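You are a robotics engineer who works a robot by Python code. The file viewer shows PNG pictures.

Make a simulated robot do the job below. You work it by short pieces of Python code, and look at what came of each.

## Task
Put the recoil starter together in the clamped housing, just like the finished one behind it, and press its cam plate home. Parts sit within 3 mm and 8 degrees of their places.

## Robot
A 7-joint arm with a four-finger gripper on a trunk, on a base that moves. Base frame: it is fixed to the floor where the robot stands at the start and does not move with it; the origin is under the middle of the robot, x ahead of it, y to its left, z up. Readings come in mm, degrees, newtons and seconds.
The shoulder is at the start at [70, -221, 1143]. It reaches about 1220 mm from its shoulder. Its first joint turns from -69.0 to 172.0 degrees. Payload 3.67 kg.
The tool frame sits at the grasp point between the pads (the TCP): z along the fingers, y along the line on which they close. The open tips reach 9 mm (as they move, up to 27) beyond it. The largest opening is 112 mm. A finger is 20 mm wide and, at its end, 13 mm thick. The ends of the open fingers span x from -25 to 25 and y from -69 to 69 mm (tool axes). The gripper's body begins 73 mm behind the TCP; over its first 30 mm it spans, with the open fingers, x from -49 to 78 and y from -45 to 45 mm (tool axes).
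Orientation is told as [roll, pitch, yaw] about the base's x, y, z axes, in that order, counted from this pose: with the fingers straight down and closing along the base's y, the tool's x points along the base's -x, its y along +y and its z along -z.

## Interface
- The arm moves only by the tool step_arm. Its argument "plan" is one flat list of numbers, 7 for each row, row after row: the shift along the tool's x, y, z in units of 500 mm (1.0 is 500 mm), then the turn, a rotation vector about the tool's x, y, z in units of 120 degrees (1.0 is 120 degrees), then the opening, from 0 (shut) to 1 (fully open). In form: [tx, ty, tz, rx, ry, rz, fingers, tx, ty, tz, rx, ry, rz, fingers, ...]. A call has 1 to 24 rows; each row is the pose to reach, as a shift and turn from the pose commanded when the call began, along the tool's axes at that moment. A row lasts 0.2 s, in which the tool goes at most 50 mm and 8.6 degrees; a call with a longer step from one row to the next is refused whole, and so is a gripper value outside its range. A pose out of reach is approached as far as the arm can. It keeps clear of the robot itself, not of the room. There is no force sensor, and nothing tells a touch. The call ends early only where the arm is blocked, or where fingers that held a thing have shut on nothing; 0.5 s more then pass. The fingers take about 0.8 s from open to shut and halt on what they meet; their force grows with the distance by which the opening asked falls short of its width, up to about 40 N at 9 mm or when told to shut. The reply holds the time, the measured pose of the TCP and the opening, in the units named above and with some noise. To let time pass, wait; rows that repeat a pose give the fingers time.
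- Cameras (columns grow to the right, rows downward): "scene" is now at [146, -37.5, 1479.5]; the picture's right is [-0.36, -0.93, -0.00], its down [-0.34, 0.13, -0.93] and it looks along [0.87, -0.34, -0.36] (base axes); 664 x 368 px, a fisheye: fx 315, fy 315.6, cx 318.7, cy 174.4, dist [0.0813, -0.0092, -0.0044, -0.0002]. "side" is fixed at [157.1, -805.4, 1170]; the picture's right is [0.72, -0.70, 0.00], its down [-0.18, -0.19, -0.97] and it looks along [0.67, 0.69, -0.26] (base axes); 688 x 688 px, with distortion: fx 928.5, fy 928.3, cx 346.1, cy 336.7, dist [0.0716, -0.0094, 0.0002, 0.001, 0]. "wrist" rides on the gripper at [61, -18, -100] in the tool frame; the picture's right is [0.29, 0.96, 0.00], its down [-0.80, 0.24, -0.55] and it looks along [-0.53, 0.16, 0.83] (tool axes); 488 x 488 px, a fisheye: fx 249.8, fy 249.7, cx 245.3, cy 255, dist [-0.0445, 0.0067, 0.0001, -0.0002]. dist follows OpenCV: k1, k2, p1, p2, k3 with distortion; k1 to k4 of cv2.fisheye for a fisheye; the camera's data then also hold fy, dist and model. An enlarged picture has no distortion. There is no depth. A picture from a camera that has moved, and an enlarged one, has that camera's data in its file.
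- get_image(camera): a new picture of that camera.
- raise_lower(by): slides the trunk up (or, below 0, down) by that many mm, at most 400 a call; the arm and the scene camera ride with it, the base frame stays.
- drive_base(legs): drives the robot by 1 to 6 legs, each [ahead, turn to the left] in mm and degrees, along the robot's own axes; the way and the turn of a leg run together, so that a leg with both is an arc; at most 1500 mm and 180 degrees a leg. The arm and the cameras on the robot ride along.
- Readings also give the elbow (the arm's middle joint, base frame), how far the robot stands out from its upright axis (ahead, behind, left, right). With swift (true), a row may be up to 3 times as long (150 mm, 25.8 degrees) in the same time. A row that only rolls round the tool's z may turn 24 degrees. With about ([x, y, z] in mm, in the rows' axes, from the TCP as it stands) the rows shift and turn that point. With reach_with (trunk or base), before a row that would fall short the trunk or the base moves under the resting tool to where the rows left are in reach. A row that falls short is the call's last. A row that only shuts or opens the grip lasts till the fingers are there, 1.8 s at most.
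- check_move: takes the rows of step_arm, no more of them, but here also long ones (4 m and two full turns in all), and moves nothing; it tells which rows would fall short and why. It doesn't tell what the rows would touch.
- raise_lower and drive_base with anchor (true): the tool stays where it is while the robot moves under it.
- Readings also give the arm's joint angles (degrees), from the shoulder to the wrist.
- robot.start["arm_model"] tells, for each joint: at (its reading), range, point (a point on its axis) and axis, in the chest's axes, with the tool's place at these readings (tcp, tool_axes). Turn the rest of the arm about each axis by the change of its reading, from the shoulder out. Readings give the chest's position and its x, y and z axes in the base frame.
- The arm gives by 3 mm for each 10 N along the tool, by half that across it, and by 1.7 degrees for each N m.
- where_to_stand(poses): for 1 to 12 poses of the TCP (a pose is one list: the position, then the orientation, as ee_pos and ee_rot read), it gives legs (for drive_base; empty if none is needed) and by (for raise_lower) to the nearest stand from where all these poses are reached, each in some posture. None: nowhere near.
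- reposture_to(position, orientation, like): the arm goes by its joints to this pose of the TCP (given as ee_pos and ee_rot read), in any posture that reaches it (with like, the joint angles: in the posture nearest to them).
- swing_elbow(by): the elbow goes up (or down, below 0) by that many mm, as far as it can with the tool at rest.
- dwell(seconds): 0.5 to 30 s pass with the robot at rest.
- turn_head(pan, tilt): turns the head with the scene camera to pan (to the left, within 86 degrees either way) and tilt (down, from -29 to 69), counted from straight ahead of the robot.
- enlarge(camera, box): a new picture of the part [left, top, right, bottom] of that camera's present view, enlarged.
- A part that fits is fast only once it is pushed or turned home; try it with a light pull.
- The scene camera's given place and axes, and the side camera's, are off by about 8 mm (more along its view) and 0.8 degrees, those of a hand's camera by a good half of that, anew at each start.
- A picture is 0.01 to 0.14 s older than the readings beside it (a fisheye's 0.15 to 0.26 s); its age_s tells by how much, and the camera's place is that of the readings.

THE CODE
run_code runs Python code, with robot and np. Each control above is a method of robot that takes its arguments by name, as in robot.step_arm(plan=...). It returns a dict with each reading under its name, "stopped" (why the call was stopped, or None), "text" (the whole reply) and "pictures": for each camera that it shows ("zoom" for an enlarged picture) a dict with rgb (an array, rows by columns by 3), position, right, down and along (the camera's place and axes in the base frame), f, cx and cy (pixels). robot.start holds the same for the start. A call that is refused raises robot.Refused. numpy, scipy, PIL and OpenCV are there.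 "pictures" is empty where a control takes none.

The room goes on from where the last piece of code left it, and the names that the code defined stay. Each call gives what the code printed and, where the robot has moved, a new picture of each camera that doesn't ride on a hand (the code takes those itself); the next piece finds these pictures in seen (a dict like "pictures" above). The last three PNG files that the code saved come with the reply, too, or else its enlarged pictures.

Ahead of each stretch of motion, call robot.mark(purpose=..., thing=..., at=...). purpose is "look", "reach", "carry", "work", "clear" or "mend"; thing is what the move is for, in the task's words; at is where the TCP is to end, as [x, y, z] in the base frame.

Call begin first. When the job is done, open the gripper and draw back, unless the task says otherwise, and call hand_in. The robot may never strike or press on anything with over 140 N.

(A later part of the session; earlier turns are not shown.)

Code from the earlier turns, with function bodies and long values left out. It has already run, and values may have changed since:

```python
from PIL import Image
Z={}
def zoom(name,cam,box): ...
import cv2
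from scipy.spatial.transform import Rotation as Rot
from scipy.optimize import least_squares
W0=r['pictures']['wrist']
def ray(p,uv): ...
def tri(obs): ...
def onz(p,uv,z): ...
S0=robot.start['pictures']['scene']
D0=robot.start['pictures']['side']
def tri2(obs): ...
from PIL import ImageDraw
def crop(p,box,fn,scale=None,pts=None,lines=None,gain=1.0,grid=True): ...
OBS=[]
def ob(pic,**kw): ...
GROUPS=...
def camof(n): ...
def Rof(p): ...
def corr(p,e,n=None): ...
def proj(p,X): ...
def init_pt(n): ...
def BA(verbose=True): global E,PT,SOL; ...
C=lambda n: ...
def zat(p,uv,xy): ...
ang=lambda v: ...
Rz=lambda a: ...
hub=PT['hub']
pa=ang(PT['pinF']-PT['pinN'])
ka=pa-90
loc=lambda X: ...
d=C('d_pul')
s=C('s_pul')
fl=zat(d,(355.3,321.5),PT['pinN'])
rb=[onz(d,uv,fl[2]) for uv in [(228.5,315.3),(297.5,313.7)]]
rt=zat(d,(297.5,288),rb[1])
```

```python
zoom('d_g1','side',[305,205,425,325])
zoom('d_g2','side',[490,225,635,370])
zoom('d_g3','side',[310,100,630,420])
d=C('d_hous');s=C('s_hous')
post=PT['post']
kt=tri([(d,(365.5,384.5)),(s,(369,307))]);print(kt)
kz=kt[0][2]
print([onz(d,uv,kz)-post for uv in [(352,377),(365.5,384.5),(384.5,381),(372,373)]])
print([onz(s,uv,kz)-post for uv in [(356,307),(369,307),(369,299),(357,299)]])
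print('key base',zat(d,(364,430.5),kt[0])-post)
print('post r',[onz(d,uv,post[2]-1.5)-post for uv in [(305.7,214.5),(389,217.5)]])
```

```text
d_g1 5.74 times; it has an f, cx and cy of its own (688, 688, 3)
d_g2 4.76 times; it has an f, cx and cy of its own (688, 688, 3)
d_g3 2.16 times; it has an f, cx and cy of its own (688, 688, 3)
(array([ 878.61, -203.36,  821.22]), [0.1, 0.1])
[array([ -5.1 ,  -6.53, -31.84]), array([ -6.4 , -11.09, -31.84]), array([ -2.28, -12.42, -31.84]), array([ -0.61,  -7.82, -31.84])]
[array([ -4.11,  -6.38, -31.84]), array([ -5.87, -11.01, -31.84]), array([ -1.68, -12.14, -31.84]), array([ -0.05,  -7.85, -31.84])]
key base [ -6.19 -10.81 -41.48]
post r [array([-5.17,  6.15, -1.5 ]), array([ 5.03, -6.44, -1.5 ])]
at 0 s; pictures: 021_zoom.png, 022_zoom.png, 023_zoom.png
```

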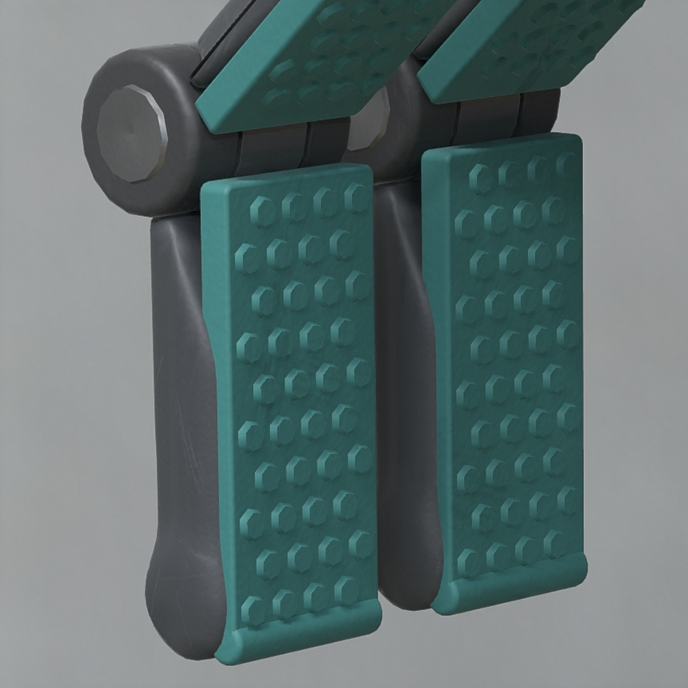

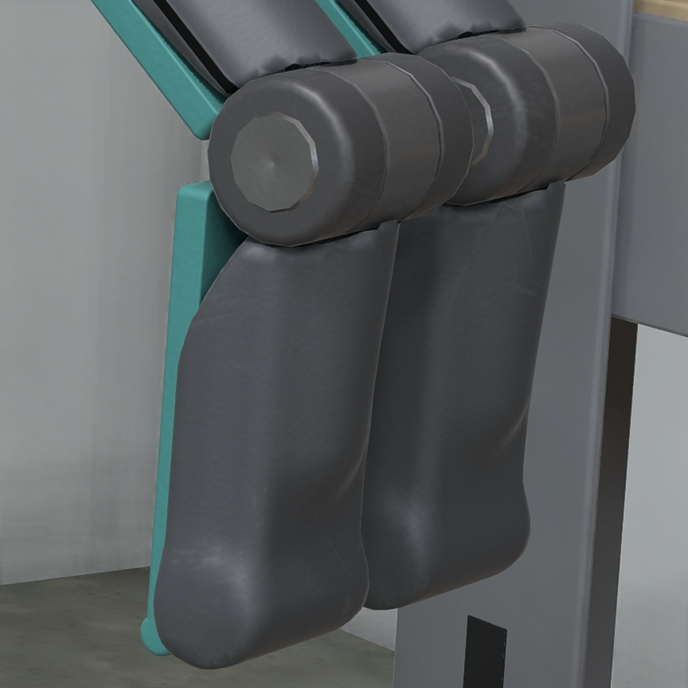

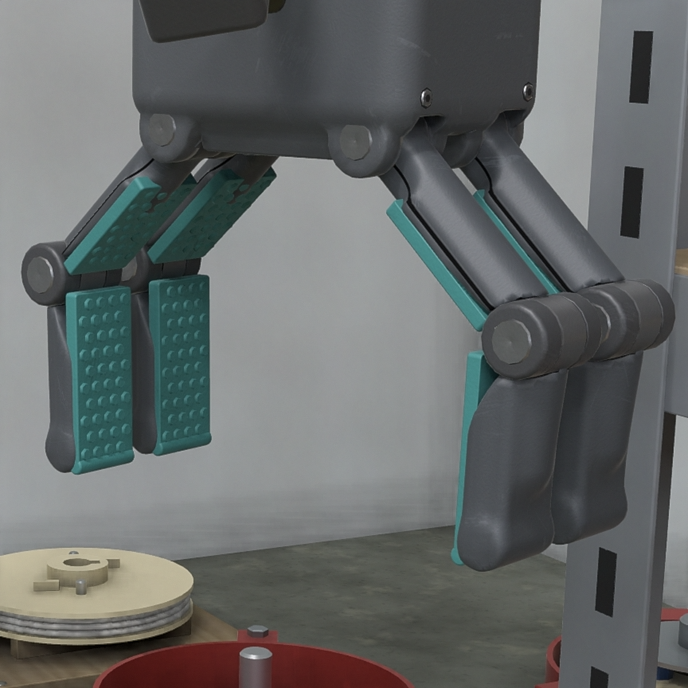

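```python
R0=np.diag([-1.,1,-1])
def Rtool(rpy): return Rot.from_euler('xyz',rpy,degrees=True).as_matrix()@R0
def rpy_of(R): return Rot.from_matrix(R@R0.T).as_euler('xyz',degrees=True)
def onplane(p,uv,P0,n):
    o,d=ray(p,uv);return o+d*((np.array(P0)-o)@n)/(d@n)
tcp=np.array(robot.start['ee_pos']);Rt=Rtool(robot.start['ee_rot'])
tl=lambda pic,uv,x:Rt.T@(onplane(C(pic),uv,tcp+Rt[:,0]*x,Rt[:,0])-tcp)
for x in (25,27,30):
    print(x,'kn+',tl('d_g1',(129,135),x),'kn-',tl('d_g2',(272,164),x),'pv+',tl('d_g3',(157,131),x),'pv-',tl('d_g3',(355,141),x),'tip+',tl('d_g1',(230,665),x),'tip-',tl('d_g2',(152,654),x))
Rw=Rof(W0);print(Rt.T@(W0['position']-tcp),(Rt.T@Rw).T)
AM=robot.start['arm_model']
def fk(q):
    R=np.eye(3);t=np.zeros(3);pts=[]
    for i in range(7):
        a=np.array(AM['axis'][i]);p=np.array(AM['point'][i]);pts.append(R@p+t)
        Ri=Rot.from_rotvec(a*np.radians(q[i]-AM['at'][i])).as_matrix()
        t=R@(p-Ri@p)+t;R=R@Ri
    return R@np.array(AM['tcp'])+t,R@np.array(AM['tool_axes']).T,pts
CMD={'p':tcp.copy(),'R':Rt.copy(),'g':1.0}
def rows_of(poses):
    out=[]
    for p,R,g in poses:
        out+=list(CMD['R'].T@(np.array(p)-CMD['p'])/500)+list(np.degrees(Rot.from_matrix(CMD['R'].T@R).as_rotvec())/120)+[g]
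    return [float(v) for v in out]
r=robot.check_move(plan=rows_of([([700,-200,1020],Rtool([0,0,15]),.8),([952,3,930],Rtool([0,0,29]),.5),([952,3,865],Rtool([0,0,29]),.5),([952,3,930],Rtool([0,0,29]),.5),([885,-192,930],Rtool([0,0,-41]),.5),([885,-192,858],Rtool([0,0,-41]),.5)]))
print(r['text'])
zoom('w_g1','wrist',[30,160,150,280]);zoom('w_g2','wrist',[310,220,430,340])
```

```text
25 kn+ [ 25.    68.21 -37.81] kn- [ 25.   -71.68 -37.48] pv+ [ 25.    27.74 -75.46] pv- [ 25.   -30.31 -75.99] tip+ [25.   54.67 11.58] tip- [ 25.   -61.01  11.83]
27 kn+ [ 27.   66.1 -38.2] kn- [ 27.   -72.99 -37.87] pv+ [ 27.    25.86 -75.64] pv- [ 27.   -31.85 -76.17] tip+ [27.   52.64 10.9 ] tip- [ 27.   -62.38  11.15]
30 kn+ [ 30.    62.92 -38.8 ] kn- [ 30.   -74.95 -38.47] pv+ [ 30.    23.03 -75.91] pv- [ 30.   -34.17 -76.43] tip+ [30.   49.58  9.88] tip- [ 30.   -64.44  10.12]
[ 60.43 -17.86 -97.37] [[ 0.29  0.96 -0.  ]
 [-0.8   0.24 -0.55]
 [-0.53  0.16  0.83]]
would fall short: row 5, 6 (row 5: the arm would meet the robot's body; short by 134.0 mm and 45.0 degrees; another posture of the arm reaches the last pose; with reach_with the robot looks for a place from which the rows are in reach)
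w_g1 2.05 times; it has an f, cx and cy of its own (488, 488, 3)
w_g2 2.63 times; it has an f, cx and cy of its own (488, 488, 3)
at 0 s; pictures: scene, side, 025_zoom.png, 026_zoom.png
```

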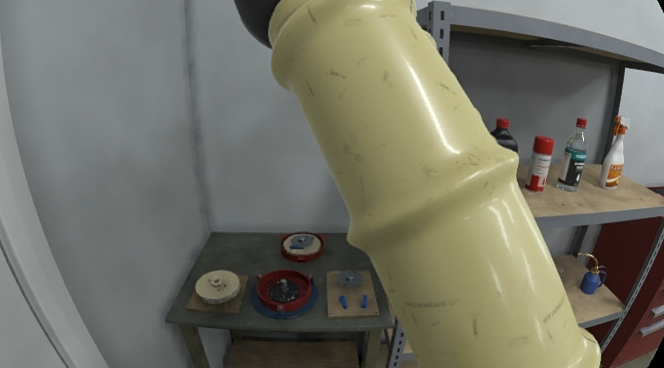

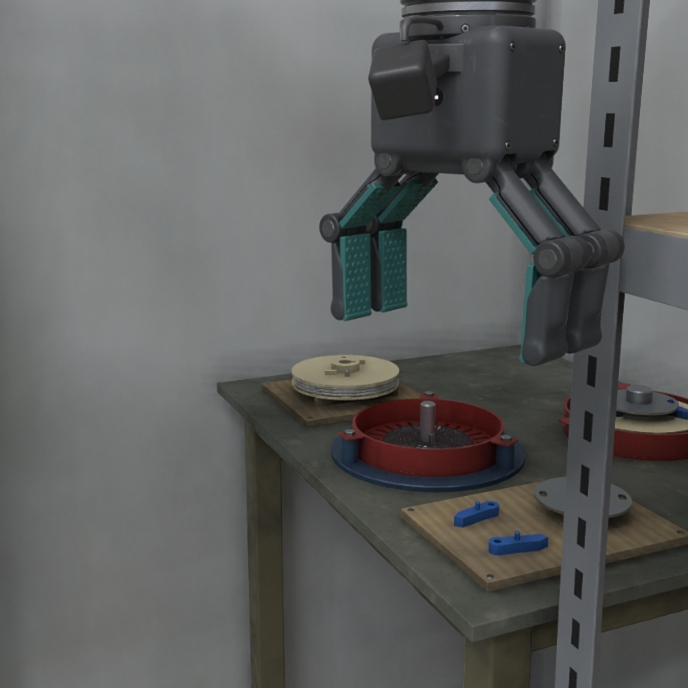

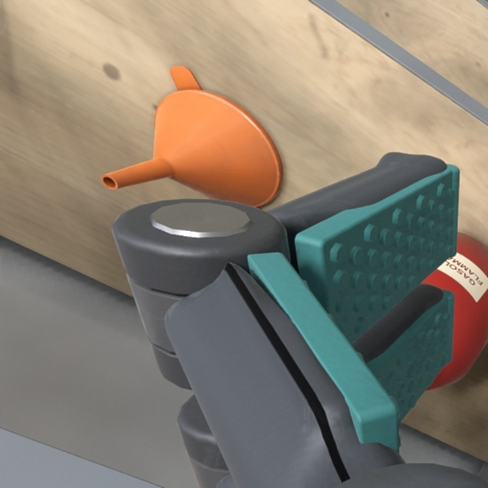

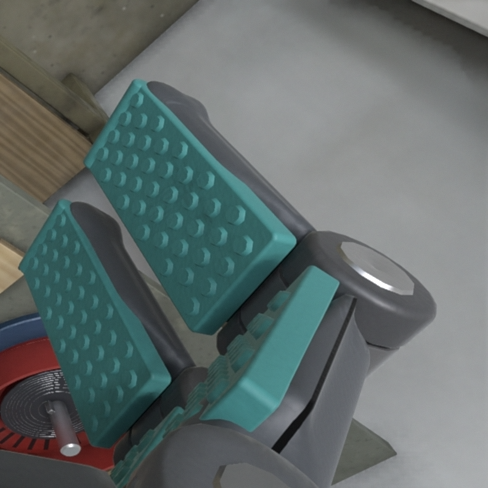

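```python
d=C('d_parts');s=C('s_parts');zp=PT['Ah'][2]
At=onz(d,(81,267),zp);Bt=onz(d,(619,382),zp)
print('A',At,ang(At-PT['Ah']),np.linalg.norm(At-PT['Ah']),ang(onz(s,(275,429),zp)-PT['Ah']),'B',Bt,ang(Bt-PT['Bh']),np.linalg.norm(Bt-PT['Bh']),ang(onz(s,(442,320),zp)-PT['Bh']))
print('slot',ang(PT['sl2']-PT['sl1']))
def ik(p,R,q0,el=None,chest=np.array([0.8,0.1,1143.3])):
    def f(q):
        P,Rr,pts=fk(q);r=list(P+chest-p)+list(np.degrees(Rot.from_matrix(Rr@R.T).as_rotvec())*5)
        if el is not None: r.append((pts[3][1]-el)*.1)
        return r+list((q-q0)*1e-3)
    s=least_squares(f,np.array(q0,float));return s.x,fk(s.x)[2][3]+chest,s.cost
for nm,p,y in [('pul',[952,3,865],209),('hous',[885,-192,858],140),('A',[753,-342,836],175),('B',[778,-412,836],-28)]:
    for el in (50,-20,-100,-180):
        q,e,c=ik(np.array(p,float),Rtool([0,0,y]),[125,-15,-30,70,-150,60,160-y],el);print(nm,el,q.round(0),e.round(0),round(c,2))
def seq(L): return rows_of([(p,Rtool([0,0,y]),.5) for p,y in L])
L=[([600,-330,1040],40),([720,-200,1010],90),([840,-90,980],150),([952,3,930],209),([952,3,865],209),([952,3,930],209),([920,-90,930],175),([885,-192,930],140),([885,-192,858],140),([885,-192,920],140),([840,-290,920],60),([778,-412,900],-28),([778,-412,836],-28),([778,-412,900],-28),([870,-140,900],71),([870,-140,862],71),([753,-342,900],175),([753,-342,836],175),([900,-240,862],251)]
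try:
    r=robot.check_move(plan=seq(L));print(r['text'],[k for k in r])
except robot.Refused as e: print(e)
crop(Z['d_parts'],(265,335,635,500),'a.png',scale=3,gain=1.4)
crop(Z['d_parts'],(70,170,355,340),'b.png',scale=4,gain=1.4)
```

```text
A [ 752.   -337.08  814.25] 169.9104605456119 44.03288421627607 170.33949352797427 B [ 778.01 -416.61  814.25] -33.731200911737986 44.421649435147266 -34.24842719736895
slot -49.794670918633194
pul 50 [ 108.  -34.  -40.   58. -126.   67.  -39.] [ 502.   50. 1252.] 0.0
pul -20 [ 114.  -24.  -15.   58. -152.   59.  -28.] [ 524.  -20. 1305.] 0.0
pul -100 [ 115.  -13.    6.   58. -180.   56.  -15.] [ 545. -100. 1322.] 0.0
pul -180 [ 112.   -3.   26.   58. -207.   59.   -2.] [ 564. -180. 1306.] 0.0
hous 50 [ 106.  -35.  -55.   79. -109.   68.    3.] [ 504.   50. 1246.] 0.0
hous -20 [ 117.  -25.  -32.   79. -129.   56.   11.] [ 513.  -20. 1332.] 0.0
hous -100 [ 122.  -15.  -16.   79. -151.   48.   23.] [ 520. -100. 1379.] 0.0
hous -180 [ 123.   -5.   -3.   79. -173.   44.   37.] [ 524. -180. 1398.] 0.0
A 50 [ 99. -35. -68. 100. -95.  73. -58.] [ 512.   50. 1199.] 0.0
A -20 [ 115.  -26.  -44.  100. -111.   55.  -54.] [ 516.  -20. 1325.] 0.0
A -100 [ 123.  -15.  -30.  100. -127.   43.  -45.] [ 511. -100. 1396.] 0.0
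A -180 [ 128.   -6.  -19.  100. -146.   35.  -32.] [ 501. -180. 1434.] 0.0
B 50 [ 83. -30. -90.  94. -84.  87. 144.] [ 537.    5. 1087.] 10.5
B -20 [100. -26. -66.  94. -98.  70. 144.] [ 546.  -20. 1214.] 0.0
B -100 [ 115.  -16.  -43.   94. -118.   53.  151.] [ 540. -100. 1336.] 0.0
B -180 [ 122.   -6.  -29.   94. -136.   42.  161.] [ 525. -180. 1395.] 0.0
would fall short: row 4, 5, 6, 7, 19 (row 4: the arm would meet the robot's body; short by 83.0 mm and 161.0 degrees; another posture of the arm reaches the last pose; with reach_with the robot looks for a place from which the rows are in reach) ['stopped', 'text', 'would fall short', 'pictures']
at 0 s; pictures: scene, side, a.png, b.png
```

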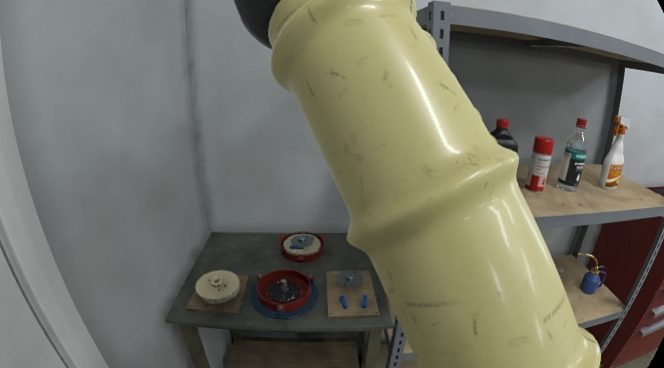

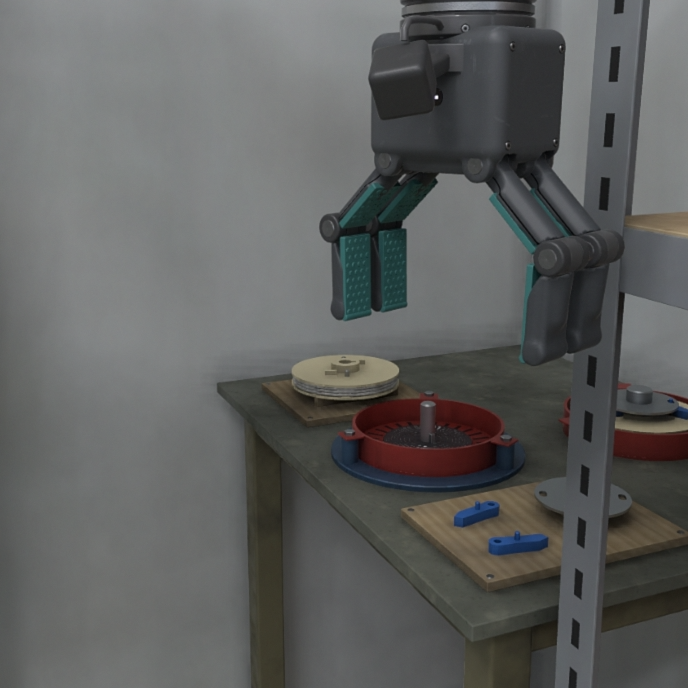

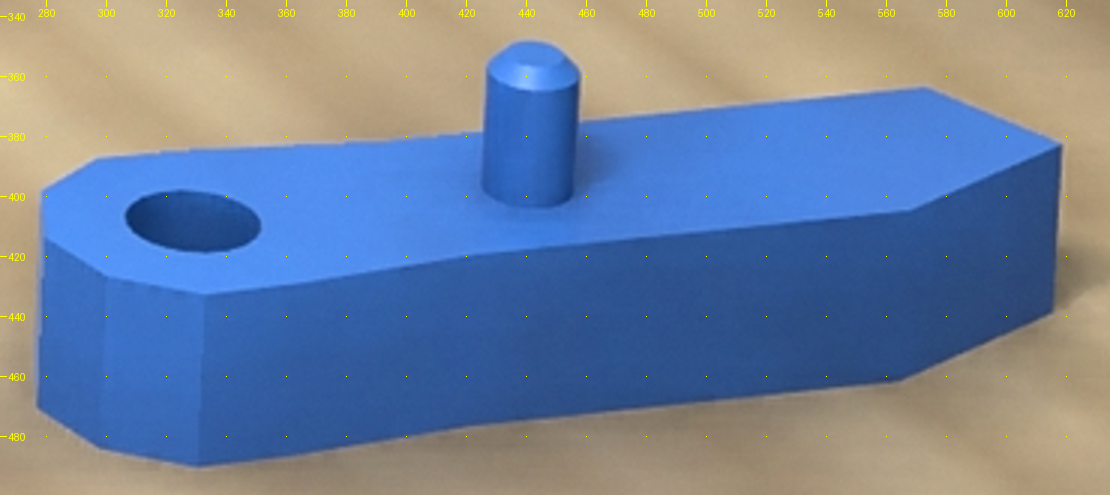

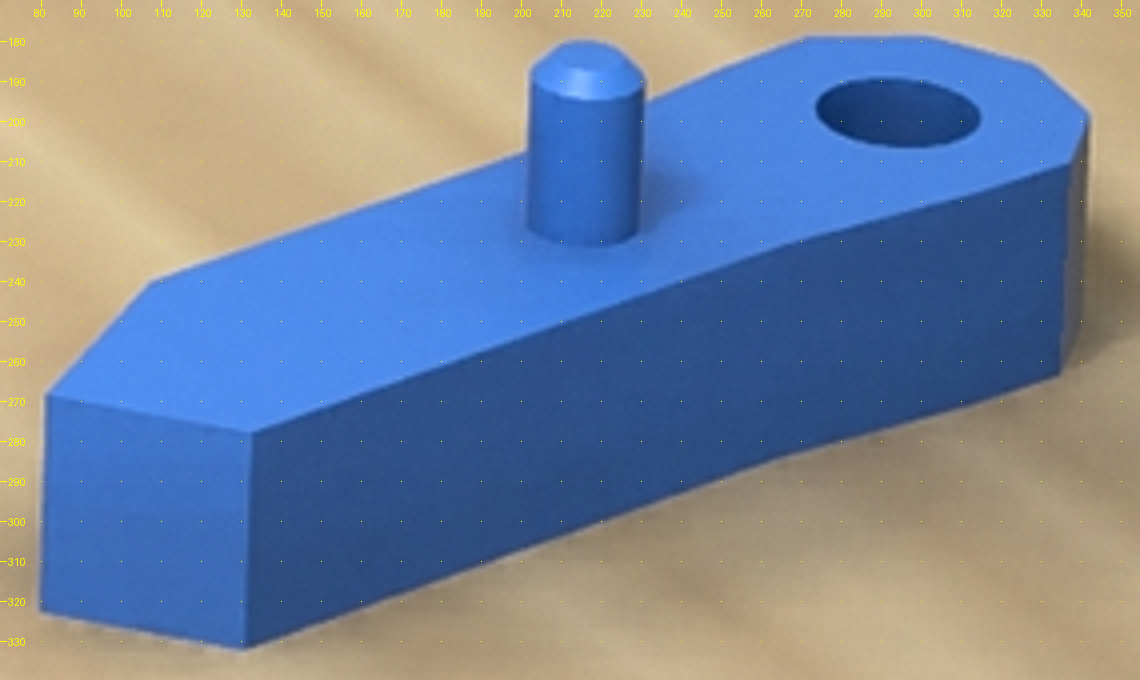

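```python
for L in ([([600,-330,1040],40),([720,-200,1010],90),([840,-90,980],150),([952,3,930],178),([952,3,865],178),([885,-192,930],140)],
          [([600,-330,1040],40),([720,-200,1010],90),([840,-90,980],150),([860,-80,970],170),([880,-60,960],179),([900,-40,950],185),([920,-20,940],195),([952,3,930],209),([952,3,865],209)]):
    r=robot.check_move(plan=seq(L));print(r['text'])
print(robot.where_to_stand(poses=[[952,3,865,0,0,-151],[885,-192,858,0,0,140],[778,-412,836,0,0,-34],[870,-140,862,0,0,71],[753,-342,836,0,0,170],[900,-240,862,0,0,-109]])['text'])
locB=lambda X:Rz(34)@(X-PT['Bh'])
d=C('d_parts')
print([locB(onz(d,uv,zp))[:2] for uv in [(279,398),(297,387),(397,381),(574,363.5),(618.5,382.5),(568,404),(420,419.5),(333,432.5),(300,426),(279,413),(306,407),(351.5,409.5),(425,397),(456,398)]])
pg=onz(d,(440.5,397.5),zp);print(locB(pg),locB(zat(d,(441.8,351),pg)),locB(zat(d,(442,358.5),pg)),locB(zat(d,(616,438.5),Bt)))
d=C('d_hous');s=C('s_hous')
def fitcirc(obs,x0):
    def f(x): return [np.linalg.norm(onz(p,uv,x[2])[:2]-x[:2])-x[3] for p,uv in obs]
    s=least_squares(f,x0);return s.x,np.abs(s.fun).max()
print('rim',fitcirc([(s,(118,310)),(s,(551,280)),(s,(350,144)),(s,(320,445)),(d,(345,184)),(d,(345,467)),(C('d_l1'),(579,70)),(C('d_l2'),(478,305))],[885,-192,833,80]))
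```

```text
every row is in reach
would fall short: row 6 (row 6: the arm would meet the robot's body; short by 15.0 mm and 183.0 degrees; another posture of the arm reaches the last pose; with reach_with the robot looks for a place from which the rows are in reach)
legs: [[150.0, 0.0]]
by: 0.0
[array([-6.06,  4.39]), array([-2.34,  7.24]), array([12.66,  6.41]), array([40.22,  7.04]), array([44.29,  0.07]), array([34.46, -5.04]), array([11.69, -5.74]), array([-1.96, -7.29]), array([-5.95, -4.52]), array([-7.6 , -0.11]), array([-3.14,  0.97]), array([ 3.06, -0.98]), array([14.89,  0.83]), array([19.2 , -0.29])]
[17.04  0.27  0.  ] [16.91  0.32  7.36] [16.98  0.29  6.18] [44.46  0.19 -9.04]
rim (array([ 884.91, -192.69,  831.23,   81.5 ]), np.float64(0.4294811021150764))
at 0 s; pictures: scene, side
```

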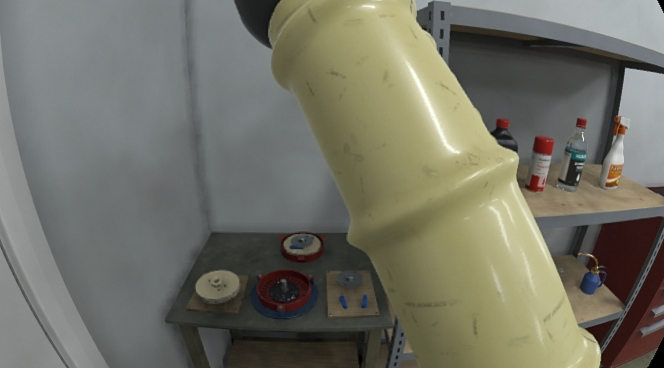

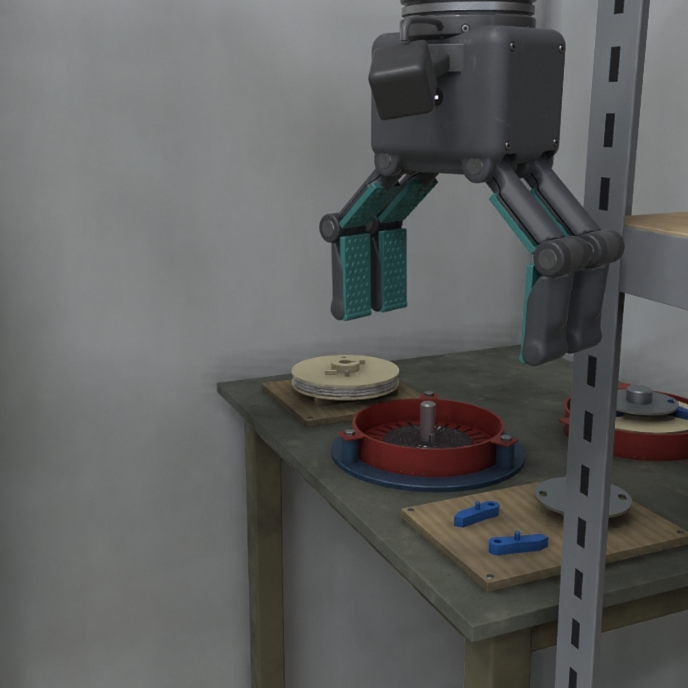

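```python
def rows_of(poses):
    out=[];prev=np.zeros(3)
    for p,R,g in poses:
        v=Rot.from_matrix(CMD['R'].T@R).as_rotvec();n=np.linalg.norm(v)
        if n>1e-6:
            v2=v*(n-2*np.pi)/n
            if np.linalg.norm(v2-prev)<np.linalg.norm(v-prev): v=v2
        prev=v
        out+=list(CMD['R'].T@(np.array(p)-CMD['p'])/500)+list(np.degrees(v)/120)+[g]
    return [float(v) for v in out]
L=[([600,-330,1040],40),([720,-200,1010],90),([840,-90,980],150),([952,3,930],209),([952,3,865],209),([952,3,930],209),([920,-90,930],175),([885,-192,930],140),([885,-192,858],140),([885,-192,920],140),([840,-290,920],60),([778,-412,900],-33),([778,-412,836],-33),([778,-412,900],-33),([870,-140,900],71),([870,-140,862],71),([753,-342,900],171),([753,-342,836],171),([900,-240,862],251),([857,-400,860],130)]
print(robot.check_move(plan=seq(L))['text'])
Dc=corr(D0,E['side']);Sc=corr(S0,E['scene']);Wc=corr(W0,E['wrist'])
n=np.array([0.345,0.939])
print('table left edge',[(onz(Dc,uv,797)[:2]-hub[:2])@n for uv in [(218,384),(500,347)]])
print('wall at floor',[(onz(Wc,np.array(uv)/2,0)[:2]-hub[:2])@n for uv in [(835,258),(765,338),(770,378),(690,465)]],[onz(Wc,np.array(uv)/2,0) for uv in [(750,347),(770,378)]])
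print('camera box',[Rt.T@(onplane(Dc,uv,tcp+Rt[:,1]*y,Rt[:,1])-tcp) for uv,y in [((369,78),-8),((412,80),-40),((378,45),-8),((400,25),-20)]])
```

```text
every row is in reach
table left edge [np.float64(125.36380387209877), np.float64(130.7667490720203)]
wall at floor [np.float64(50.768169354330745), np.float64(48.74232568714832), np.float64(147.4948425821719), np.float64(153.67765087065956)] [array([517.77, 197.92,   0.  ]), array([570.09, 300.84,   0.  ])]
camera box [array([  71.88,   -8.  , -114.42]), array([  80.13,  -40.  , -113.04]), array([  66.44,   -8.  , -128.01]), array([  65.78,  -20.  , -135.47])]
at 0 s; pictures: scene, side
```

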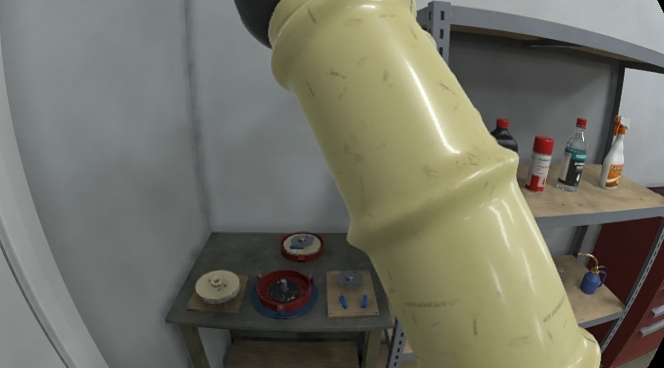

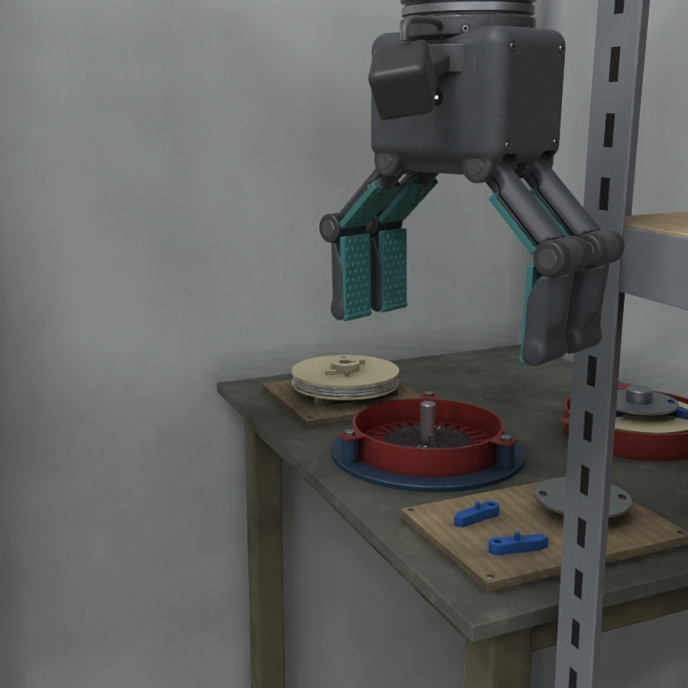

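```python
from scipy.interpolate import PchipInterpolator, CubicSpline
CMD={'p':tcp.copy(),'R':Rtool([0,0,0]),'g':1.0,'yaw':0.0,'rp':np.zeros(2)}
LOG=[]
def send(poses,yaw,**kw):
    global LAST
    r=robot.step_arm(plan=rows_of(poses),**kw);LAST=r
    CMD.update(p=np.array(poses[-1][0],float),R=poses[-1][1],g=poses[-1][2],yaw=yaw)
    LOG.append((dict(CMD),{k:v for k,v in r.items() if k!='pictures'}))
    print('t',r['time'],'stop',r['stopped'],'cmd',CMD['p'],round(yaw,2),'ee',r['ee_pos'],r['ee_rot'],'gap',r['finger_gap'],'q',r['joint angles'],'el',r['elbow'],'chest',r['chest position'])
    if r['stopped']: print(r['text'])
    return r
def path(wps,vmax=42,wmax=8.2,nmin=2,bez=True):
    # wps: list of (p,yaw,g): control points of a smooth B-spline from the commanded pose
    from scipy.interpolate import BSpline
    P=np.array([np.r_[CMD['p'],CMD['yaw'],CMD['g']]]+[np.r_[p,y,g] for p,y,g in wps],float)
    k=min(2,len(P)-1);t=np.r_[np.zeros(k),np.linspace(0,1,len(P)-k+1),np.ones(k)]
    S=BSpline(t,P,k)(np.linspace(0,1,600))
    dS=np.diff(S,axis=0);c=np.r_[0,np.cumsum(np.maximum(np.linalg.norm(dS[:,:3],axis=1)/vmax,np.abs(dS[:,3])/wmax)+1e-9)]
    n=nmin
    while True:
        w=np.minimum(1,np.minimum(np.arange(n)+.8,n-np.arange(n)-.4)/2)
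        if w.sum()>=c[-1]: break
        n+=1
    u=np.cumsum(w)/w.sum()*c[-1]
    return np.stack([np.interp(u,c,S[:,j]) for j in range(5)],1)
def run(Q,**kw):
    for i in range(0,len(Q),24):
        q=Q[i:i+24]
        r=send([(a[:3],Rtool([CMD['rp'][0],CMD['rp'][1],a[3]]),float(np.clip(a[4],0,1))) for a in q],q[-1][3],**kw)
        if r['stopped']: break
    return r
Q=path([([570,-300,1040],55,.95),([850,-150,950],145,.85)])
print(len(Q))
robot.mark(purpose='reach',thing='pulley (rope reel) of the recoil starter',at=[952,3,865])
r=run(Q)
def wrist(name,save=True):
    Z[name]=robot.get_image(camera='wrist')['pictures']['wrist']
    if save: Image.fromarray(Z[name]['rgb']).resize((976,976),Image.LANCZOS).save(name+'.png')
    Rt=Rtool(LAST['ee_rot']);print(Rt.T@(Z[name]['position']-LAST['ee_pos']),CMD['R'].T@(Z[name]['position']-CMD['p']))
wrist('w1')
```

```text
20
t 5.0 stop None cmd [ 850. -150.  950.] 145.0 ee [850.3, -148.3, 949.6] [0.2, 0.1, 144.8] gap 95.4 q [132.4, -15.4, -9.8, 85.5, -157.0, 49.9, 24.6] el [463.3, -89.1, 1454.5] chest [0.9, 0.5, 1143.2]
[  61.89  -18.34 -100.16] [ 61.05 -20.04 -99.8 ]
at 5 s; pictures: scene, side, w1.png
```

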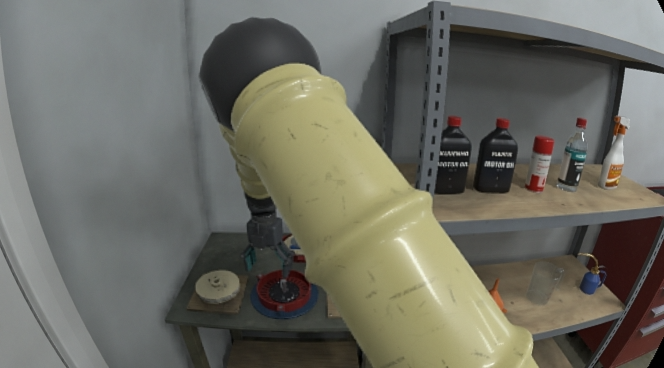

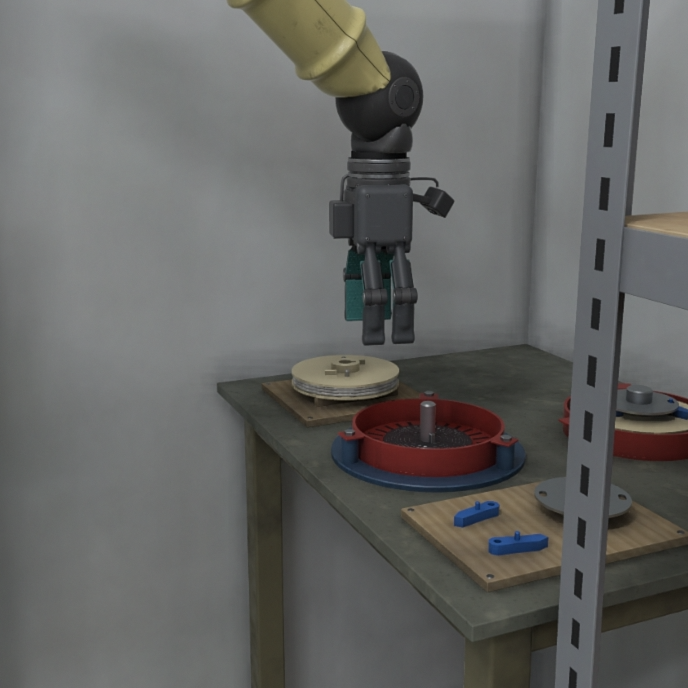

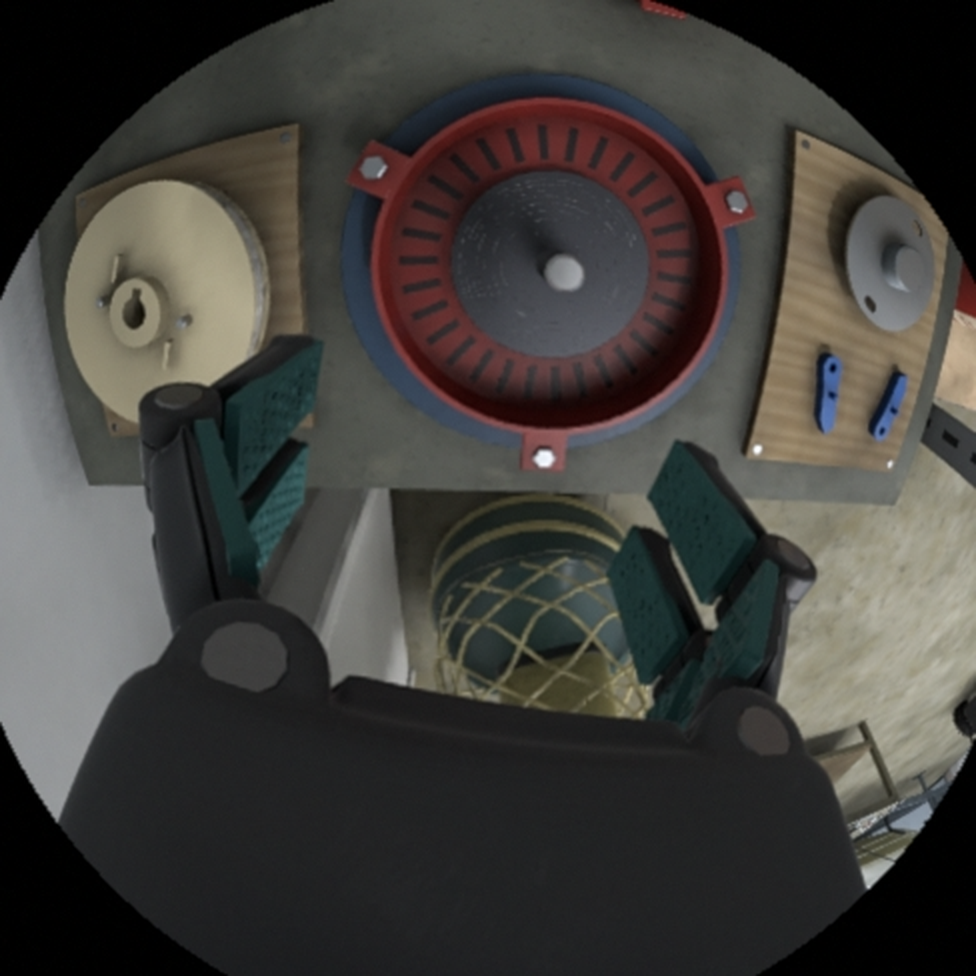

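```python
for k in seen: print(k,seen[k]['position'],np.round(seen[k]['along'],4).tolist(),np.round(robot.start['pictures'][k]['along'],4).tolist())
print(np.round((Rtool(LAST['ee_rot']).T@Rof(Z['w1'])).T,4).tolist(),np.round((Rtool(robot.start['ee_rot']).T@Rof(W0)).T,4).tolist())
print(fk(LAST['joint angles'])[0]+LAST['chest position'])
def zat3(name,cam,X,half=40):
    base={'wrist':lambda:corr(robot.get_image(camera='wrist')['pictures']['wrist'],E['wrist']),'side':lambda:corr(D0,E['side']),'scene':lambda:corr(robot.get_image(camera='scene')['pictures']['scene'],E['scene'])}[cam]()
    u,v=proj(base,X);H,W=base['rgb'].shape[:2]
    b=[int(max(0,u-half)),int(max(0,v-half)),int(min(W,u+half)),int(min(H,v+half))]
    return zoom(name,cam,b)
def montage(items,fn,half=40,scale=4,cols=3,gain=1.0):
    ims=[]
    for pic,X,lab in items:
        u,v=proj(C(pic),X) if len(X)==3 else X
        b=(int(u)-half,int(v)-half,int(u)+half,int(v)+half)
        crop(Z[pic],b,'/tmp/t.png',scale=scale,pts=[(u,v)],gain=gain);im=Image.open('/tmp/t.png').copy()
        ImageDraw.Draw(im).text((30,im.size[1]-12),f'{pic} {lab} {u:.1f},{v:.1f}',fill='cyan');ims.append(im)
    s=ims[0].size[0];M=Image.new('RGB',(s*cols,s*((len(ims)-1)//cols+1)))
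    for i,im in enumerate(ims): M.paste(im,(s*(i%cols),s*(i//cols)))
    M.save(fn)
nm=['post','bF','bL','bR','q1','q2','q4','p3','Ah','Bh','hub','pinN']
for n in nm: zat3('w1_'+n,'wrist',PT[n],30)
montage([('w1_'+n,PT[n],n) for n in nm],'m.png',half=90,scale=2,cols=4)
```

```text
scene [ 146.2  -37.  1479.4] [0.8691, -0.3361, -0.3629] [0.8692, -0.336, -0.3629]
side [ 157.1 -805.4 1170. ] [0.6728, 0.6934, -0.258] [0.6728, 0.6934, -0.258]
[[0.289, 0.9573, 0.0011], [-0.7962, 0.241, -0.5549], [-0.5315, 0.1595, 0.8319]] [[0.2854, 0.9584, -0.0024], [-0.7988, 0.2365, -0.5532], [-0.5296, 0.1598, 0.8331]]
[ 851.01 -147.74  951.13]
w1_post 5.69 times; it has an f, cx and cy of its own (488, 488, 3)
w1_bF 7.29 times; it has an f, cx and cy of its own (488, 488, 3)
w1_bL 3.64 times; it has an f, cx and cy of its own (488, 488, 3)
w1_bR 3.17 times; it has an f, cx and cy of its own (488, 488, 3)
w1_q1 5.30 times; it has an f, cx and cy of its own (488, 488, 3)
w1_q2 3.14 times; it has an f, cx and cy of its own (488, 488, 3)
w1_q4 1.34 times; it has an f, cx and cy of its own (488, 488, 3)
w1_p3 2.57 times; it has an f, cx and cy of its own (488, 488, 3)
w1_Ah 3.54 times; it has an f, cx and cy of its own (488, 488, 3)
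w1_Bh 3.11 times; it has an f, cx and cy of its own (488, 488, 3)
w1_hub 2.89 times; it has an f, cx and cy of its own (488, 488, 3)
w1_pinN 3.71 times; it has an f, cx and cy of its own (488, 488, 3)
at 5 s; pictures: t.png, m.png
```

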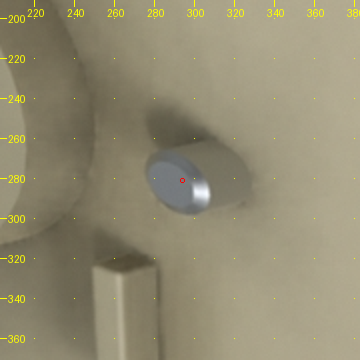

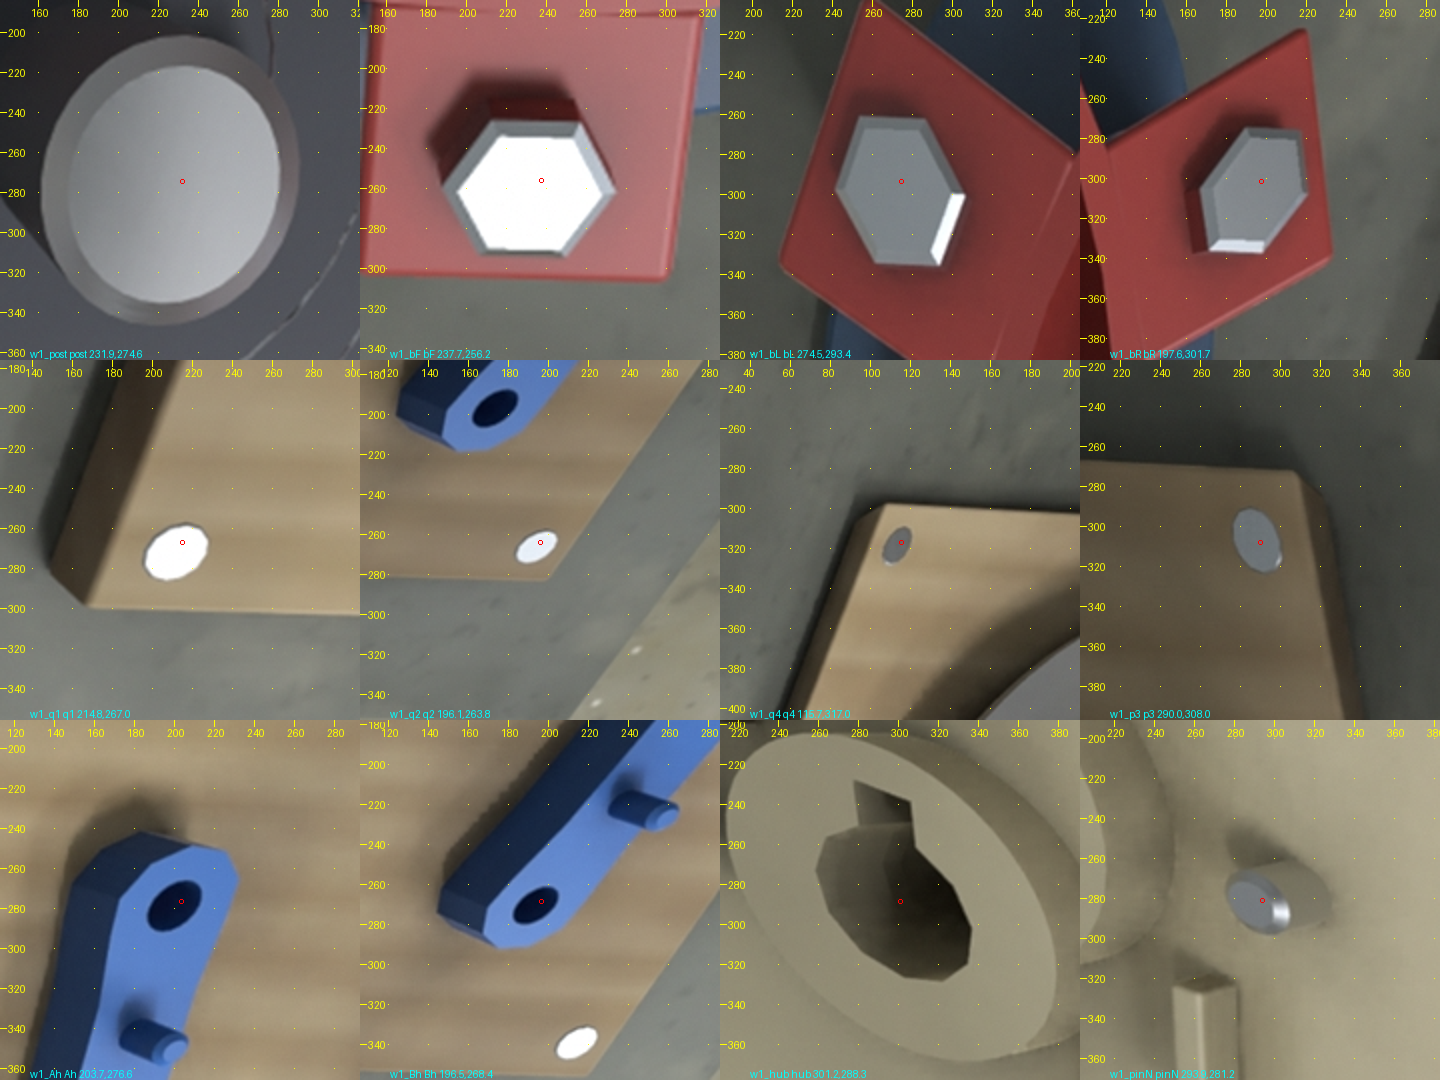

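```python
import io
def crop_im(p,box,**kw):
    class F(io.BytesIO): name='x.bmp'
    f=F();crop(p,box,f,**kw);f.seek(0);return Image.open(f).copy()
def montage(items,fn,half=40,scale=4,cols=3,gain=1.0):
    ims=[];global MB;MB=[]
    for pic,X,lab in items:
        u,v=proj(C(pic),X) if len(X)==3 else X
        b=(int(u)-half,int(v)-half,int(u)+half,int(v)+half)
        im=crop_im(Z[pic],b,scale=scale,pts=[(u,v)],gain=gain)
        ImageDraw.Draw(im).text((30,im.size[1]-12),f'{pic} {lab} {u:.1f},{v:.1f}',fill='cyan');ims.append(im)
        MB.append((pic,lab,b,scale,cols))
    s=ims[0].size[0];M=Image.new('RGB',(s*cols,s*((len(ims)-1)//cols+1)))
    for i,im in enumerate(ims): M.paste(im,(s*(i%cols),s*(i//cols)))
    M.save(fn)
def frommont(x,y):
    _,_,b,sc,cols=MB[0];s=(b[2]-b[0])*sc;i=int(y//s)*cols+int(x//s);pic,lab,b,_,_=MB[i]
    return pic,lab,(b[0]+(x%s+.5)/sc-.5,b[1]+(y%s+.5)/sc-.5)
montage([('w1_'+n,PT[n],n) for n in nm],'/tmp/m.bmp',half=90,scale=2,cols=4)
for x,y in [(173.5,184),(529.5,193),(897,191.5),(1256,187),(176,552),(536.5,547),(897,545),(1257,540),(174,905.5),(535.5,905),(1249,900)]:
    pic,lab,uv=frommont(x,y);OBS.append((pic,lab,uv,1.5))
OBS.append(('w1_hub','k1',frommont(854,780)[2],1.5));OBS.append(('w1_hub','k2',frommont(911,801)[2],1.5))
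zoom('w1_pvm','wrist',[92,298,152,358]);zoom('w1_pvp','wrist',[352,335,412,395])
zoom('w1_tm','wrist',[120,160,190,240]);zoom('w1_tp','wrist',[290,210,370,300])
zoom('d1_g','side',[320,235,440,355])
montage([('w1_pvm',(290,200),'pv-'),('w1_pvp',(200,200),'pv+'),('w_g1',(201,218),'kn-'),('w_g2',(377,268),'kn+'),('w_g1',(420,250),'t-'),('w_g2',(90,170),'t+')],'m.png',half=120,scale=2,cols=3,gain=1.5)
crop(Z['d1_g'],(120,300,580,660),'a.png',scale=2,gain=1.6)
crop(Z['d_g1'],(190,520,600,680),'b.png',scale=3,gain=1.6)
```

```text
w1_pvm 5.08 times; it has an f, cx and cy of its own (488, 488, 3)
w1_pvp 4.03 times; it has an f, cx and cy of its own (488, 488, 3)
w1_tm 5.02 times; it has an f, cx and cy of its own (488, 488, 3)
w1_tp 4.82 times; it has an f, cx and cy of its own (488, 488, 3)
d1_g 5.74 times; it has an f, cx and cy of its own (688, 688, 3)
at 5 s; pictures: m.png, a.png, b.png
```

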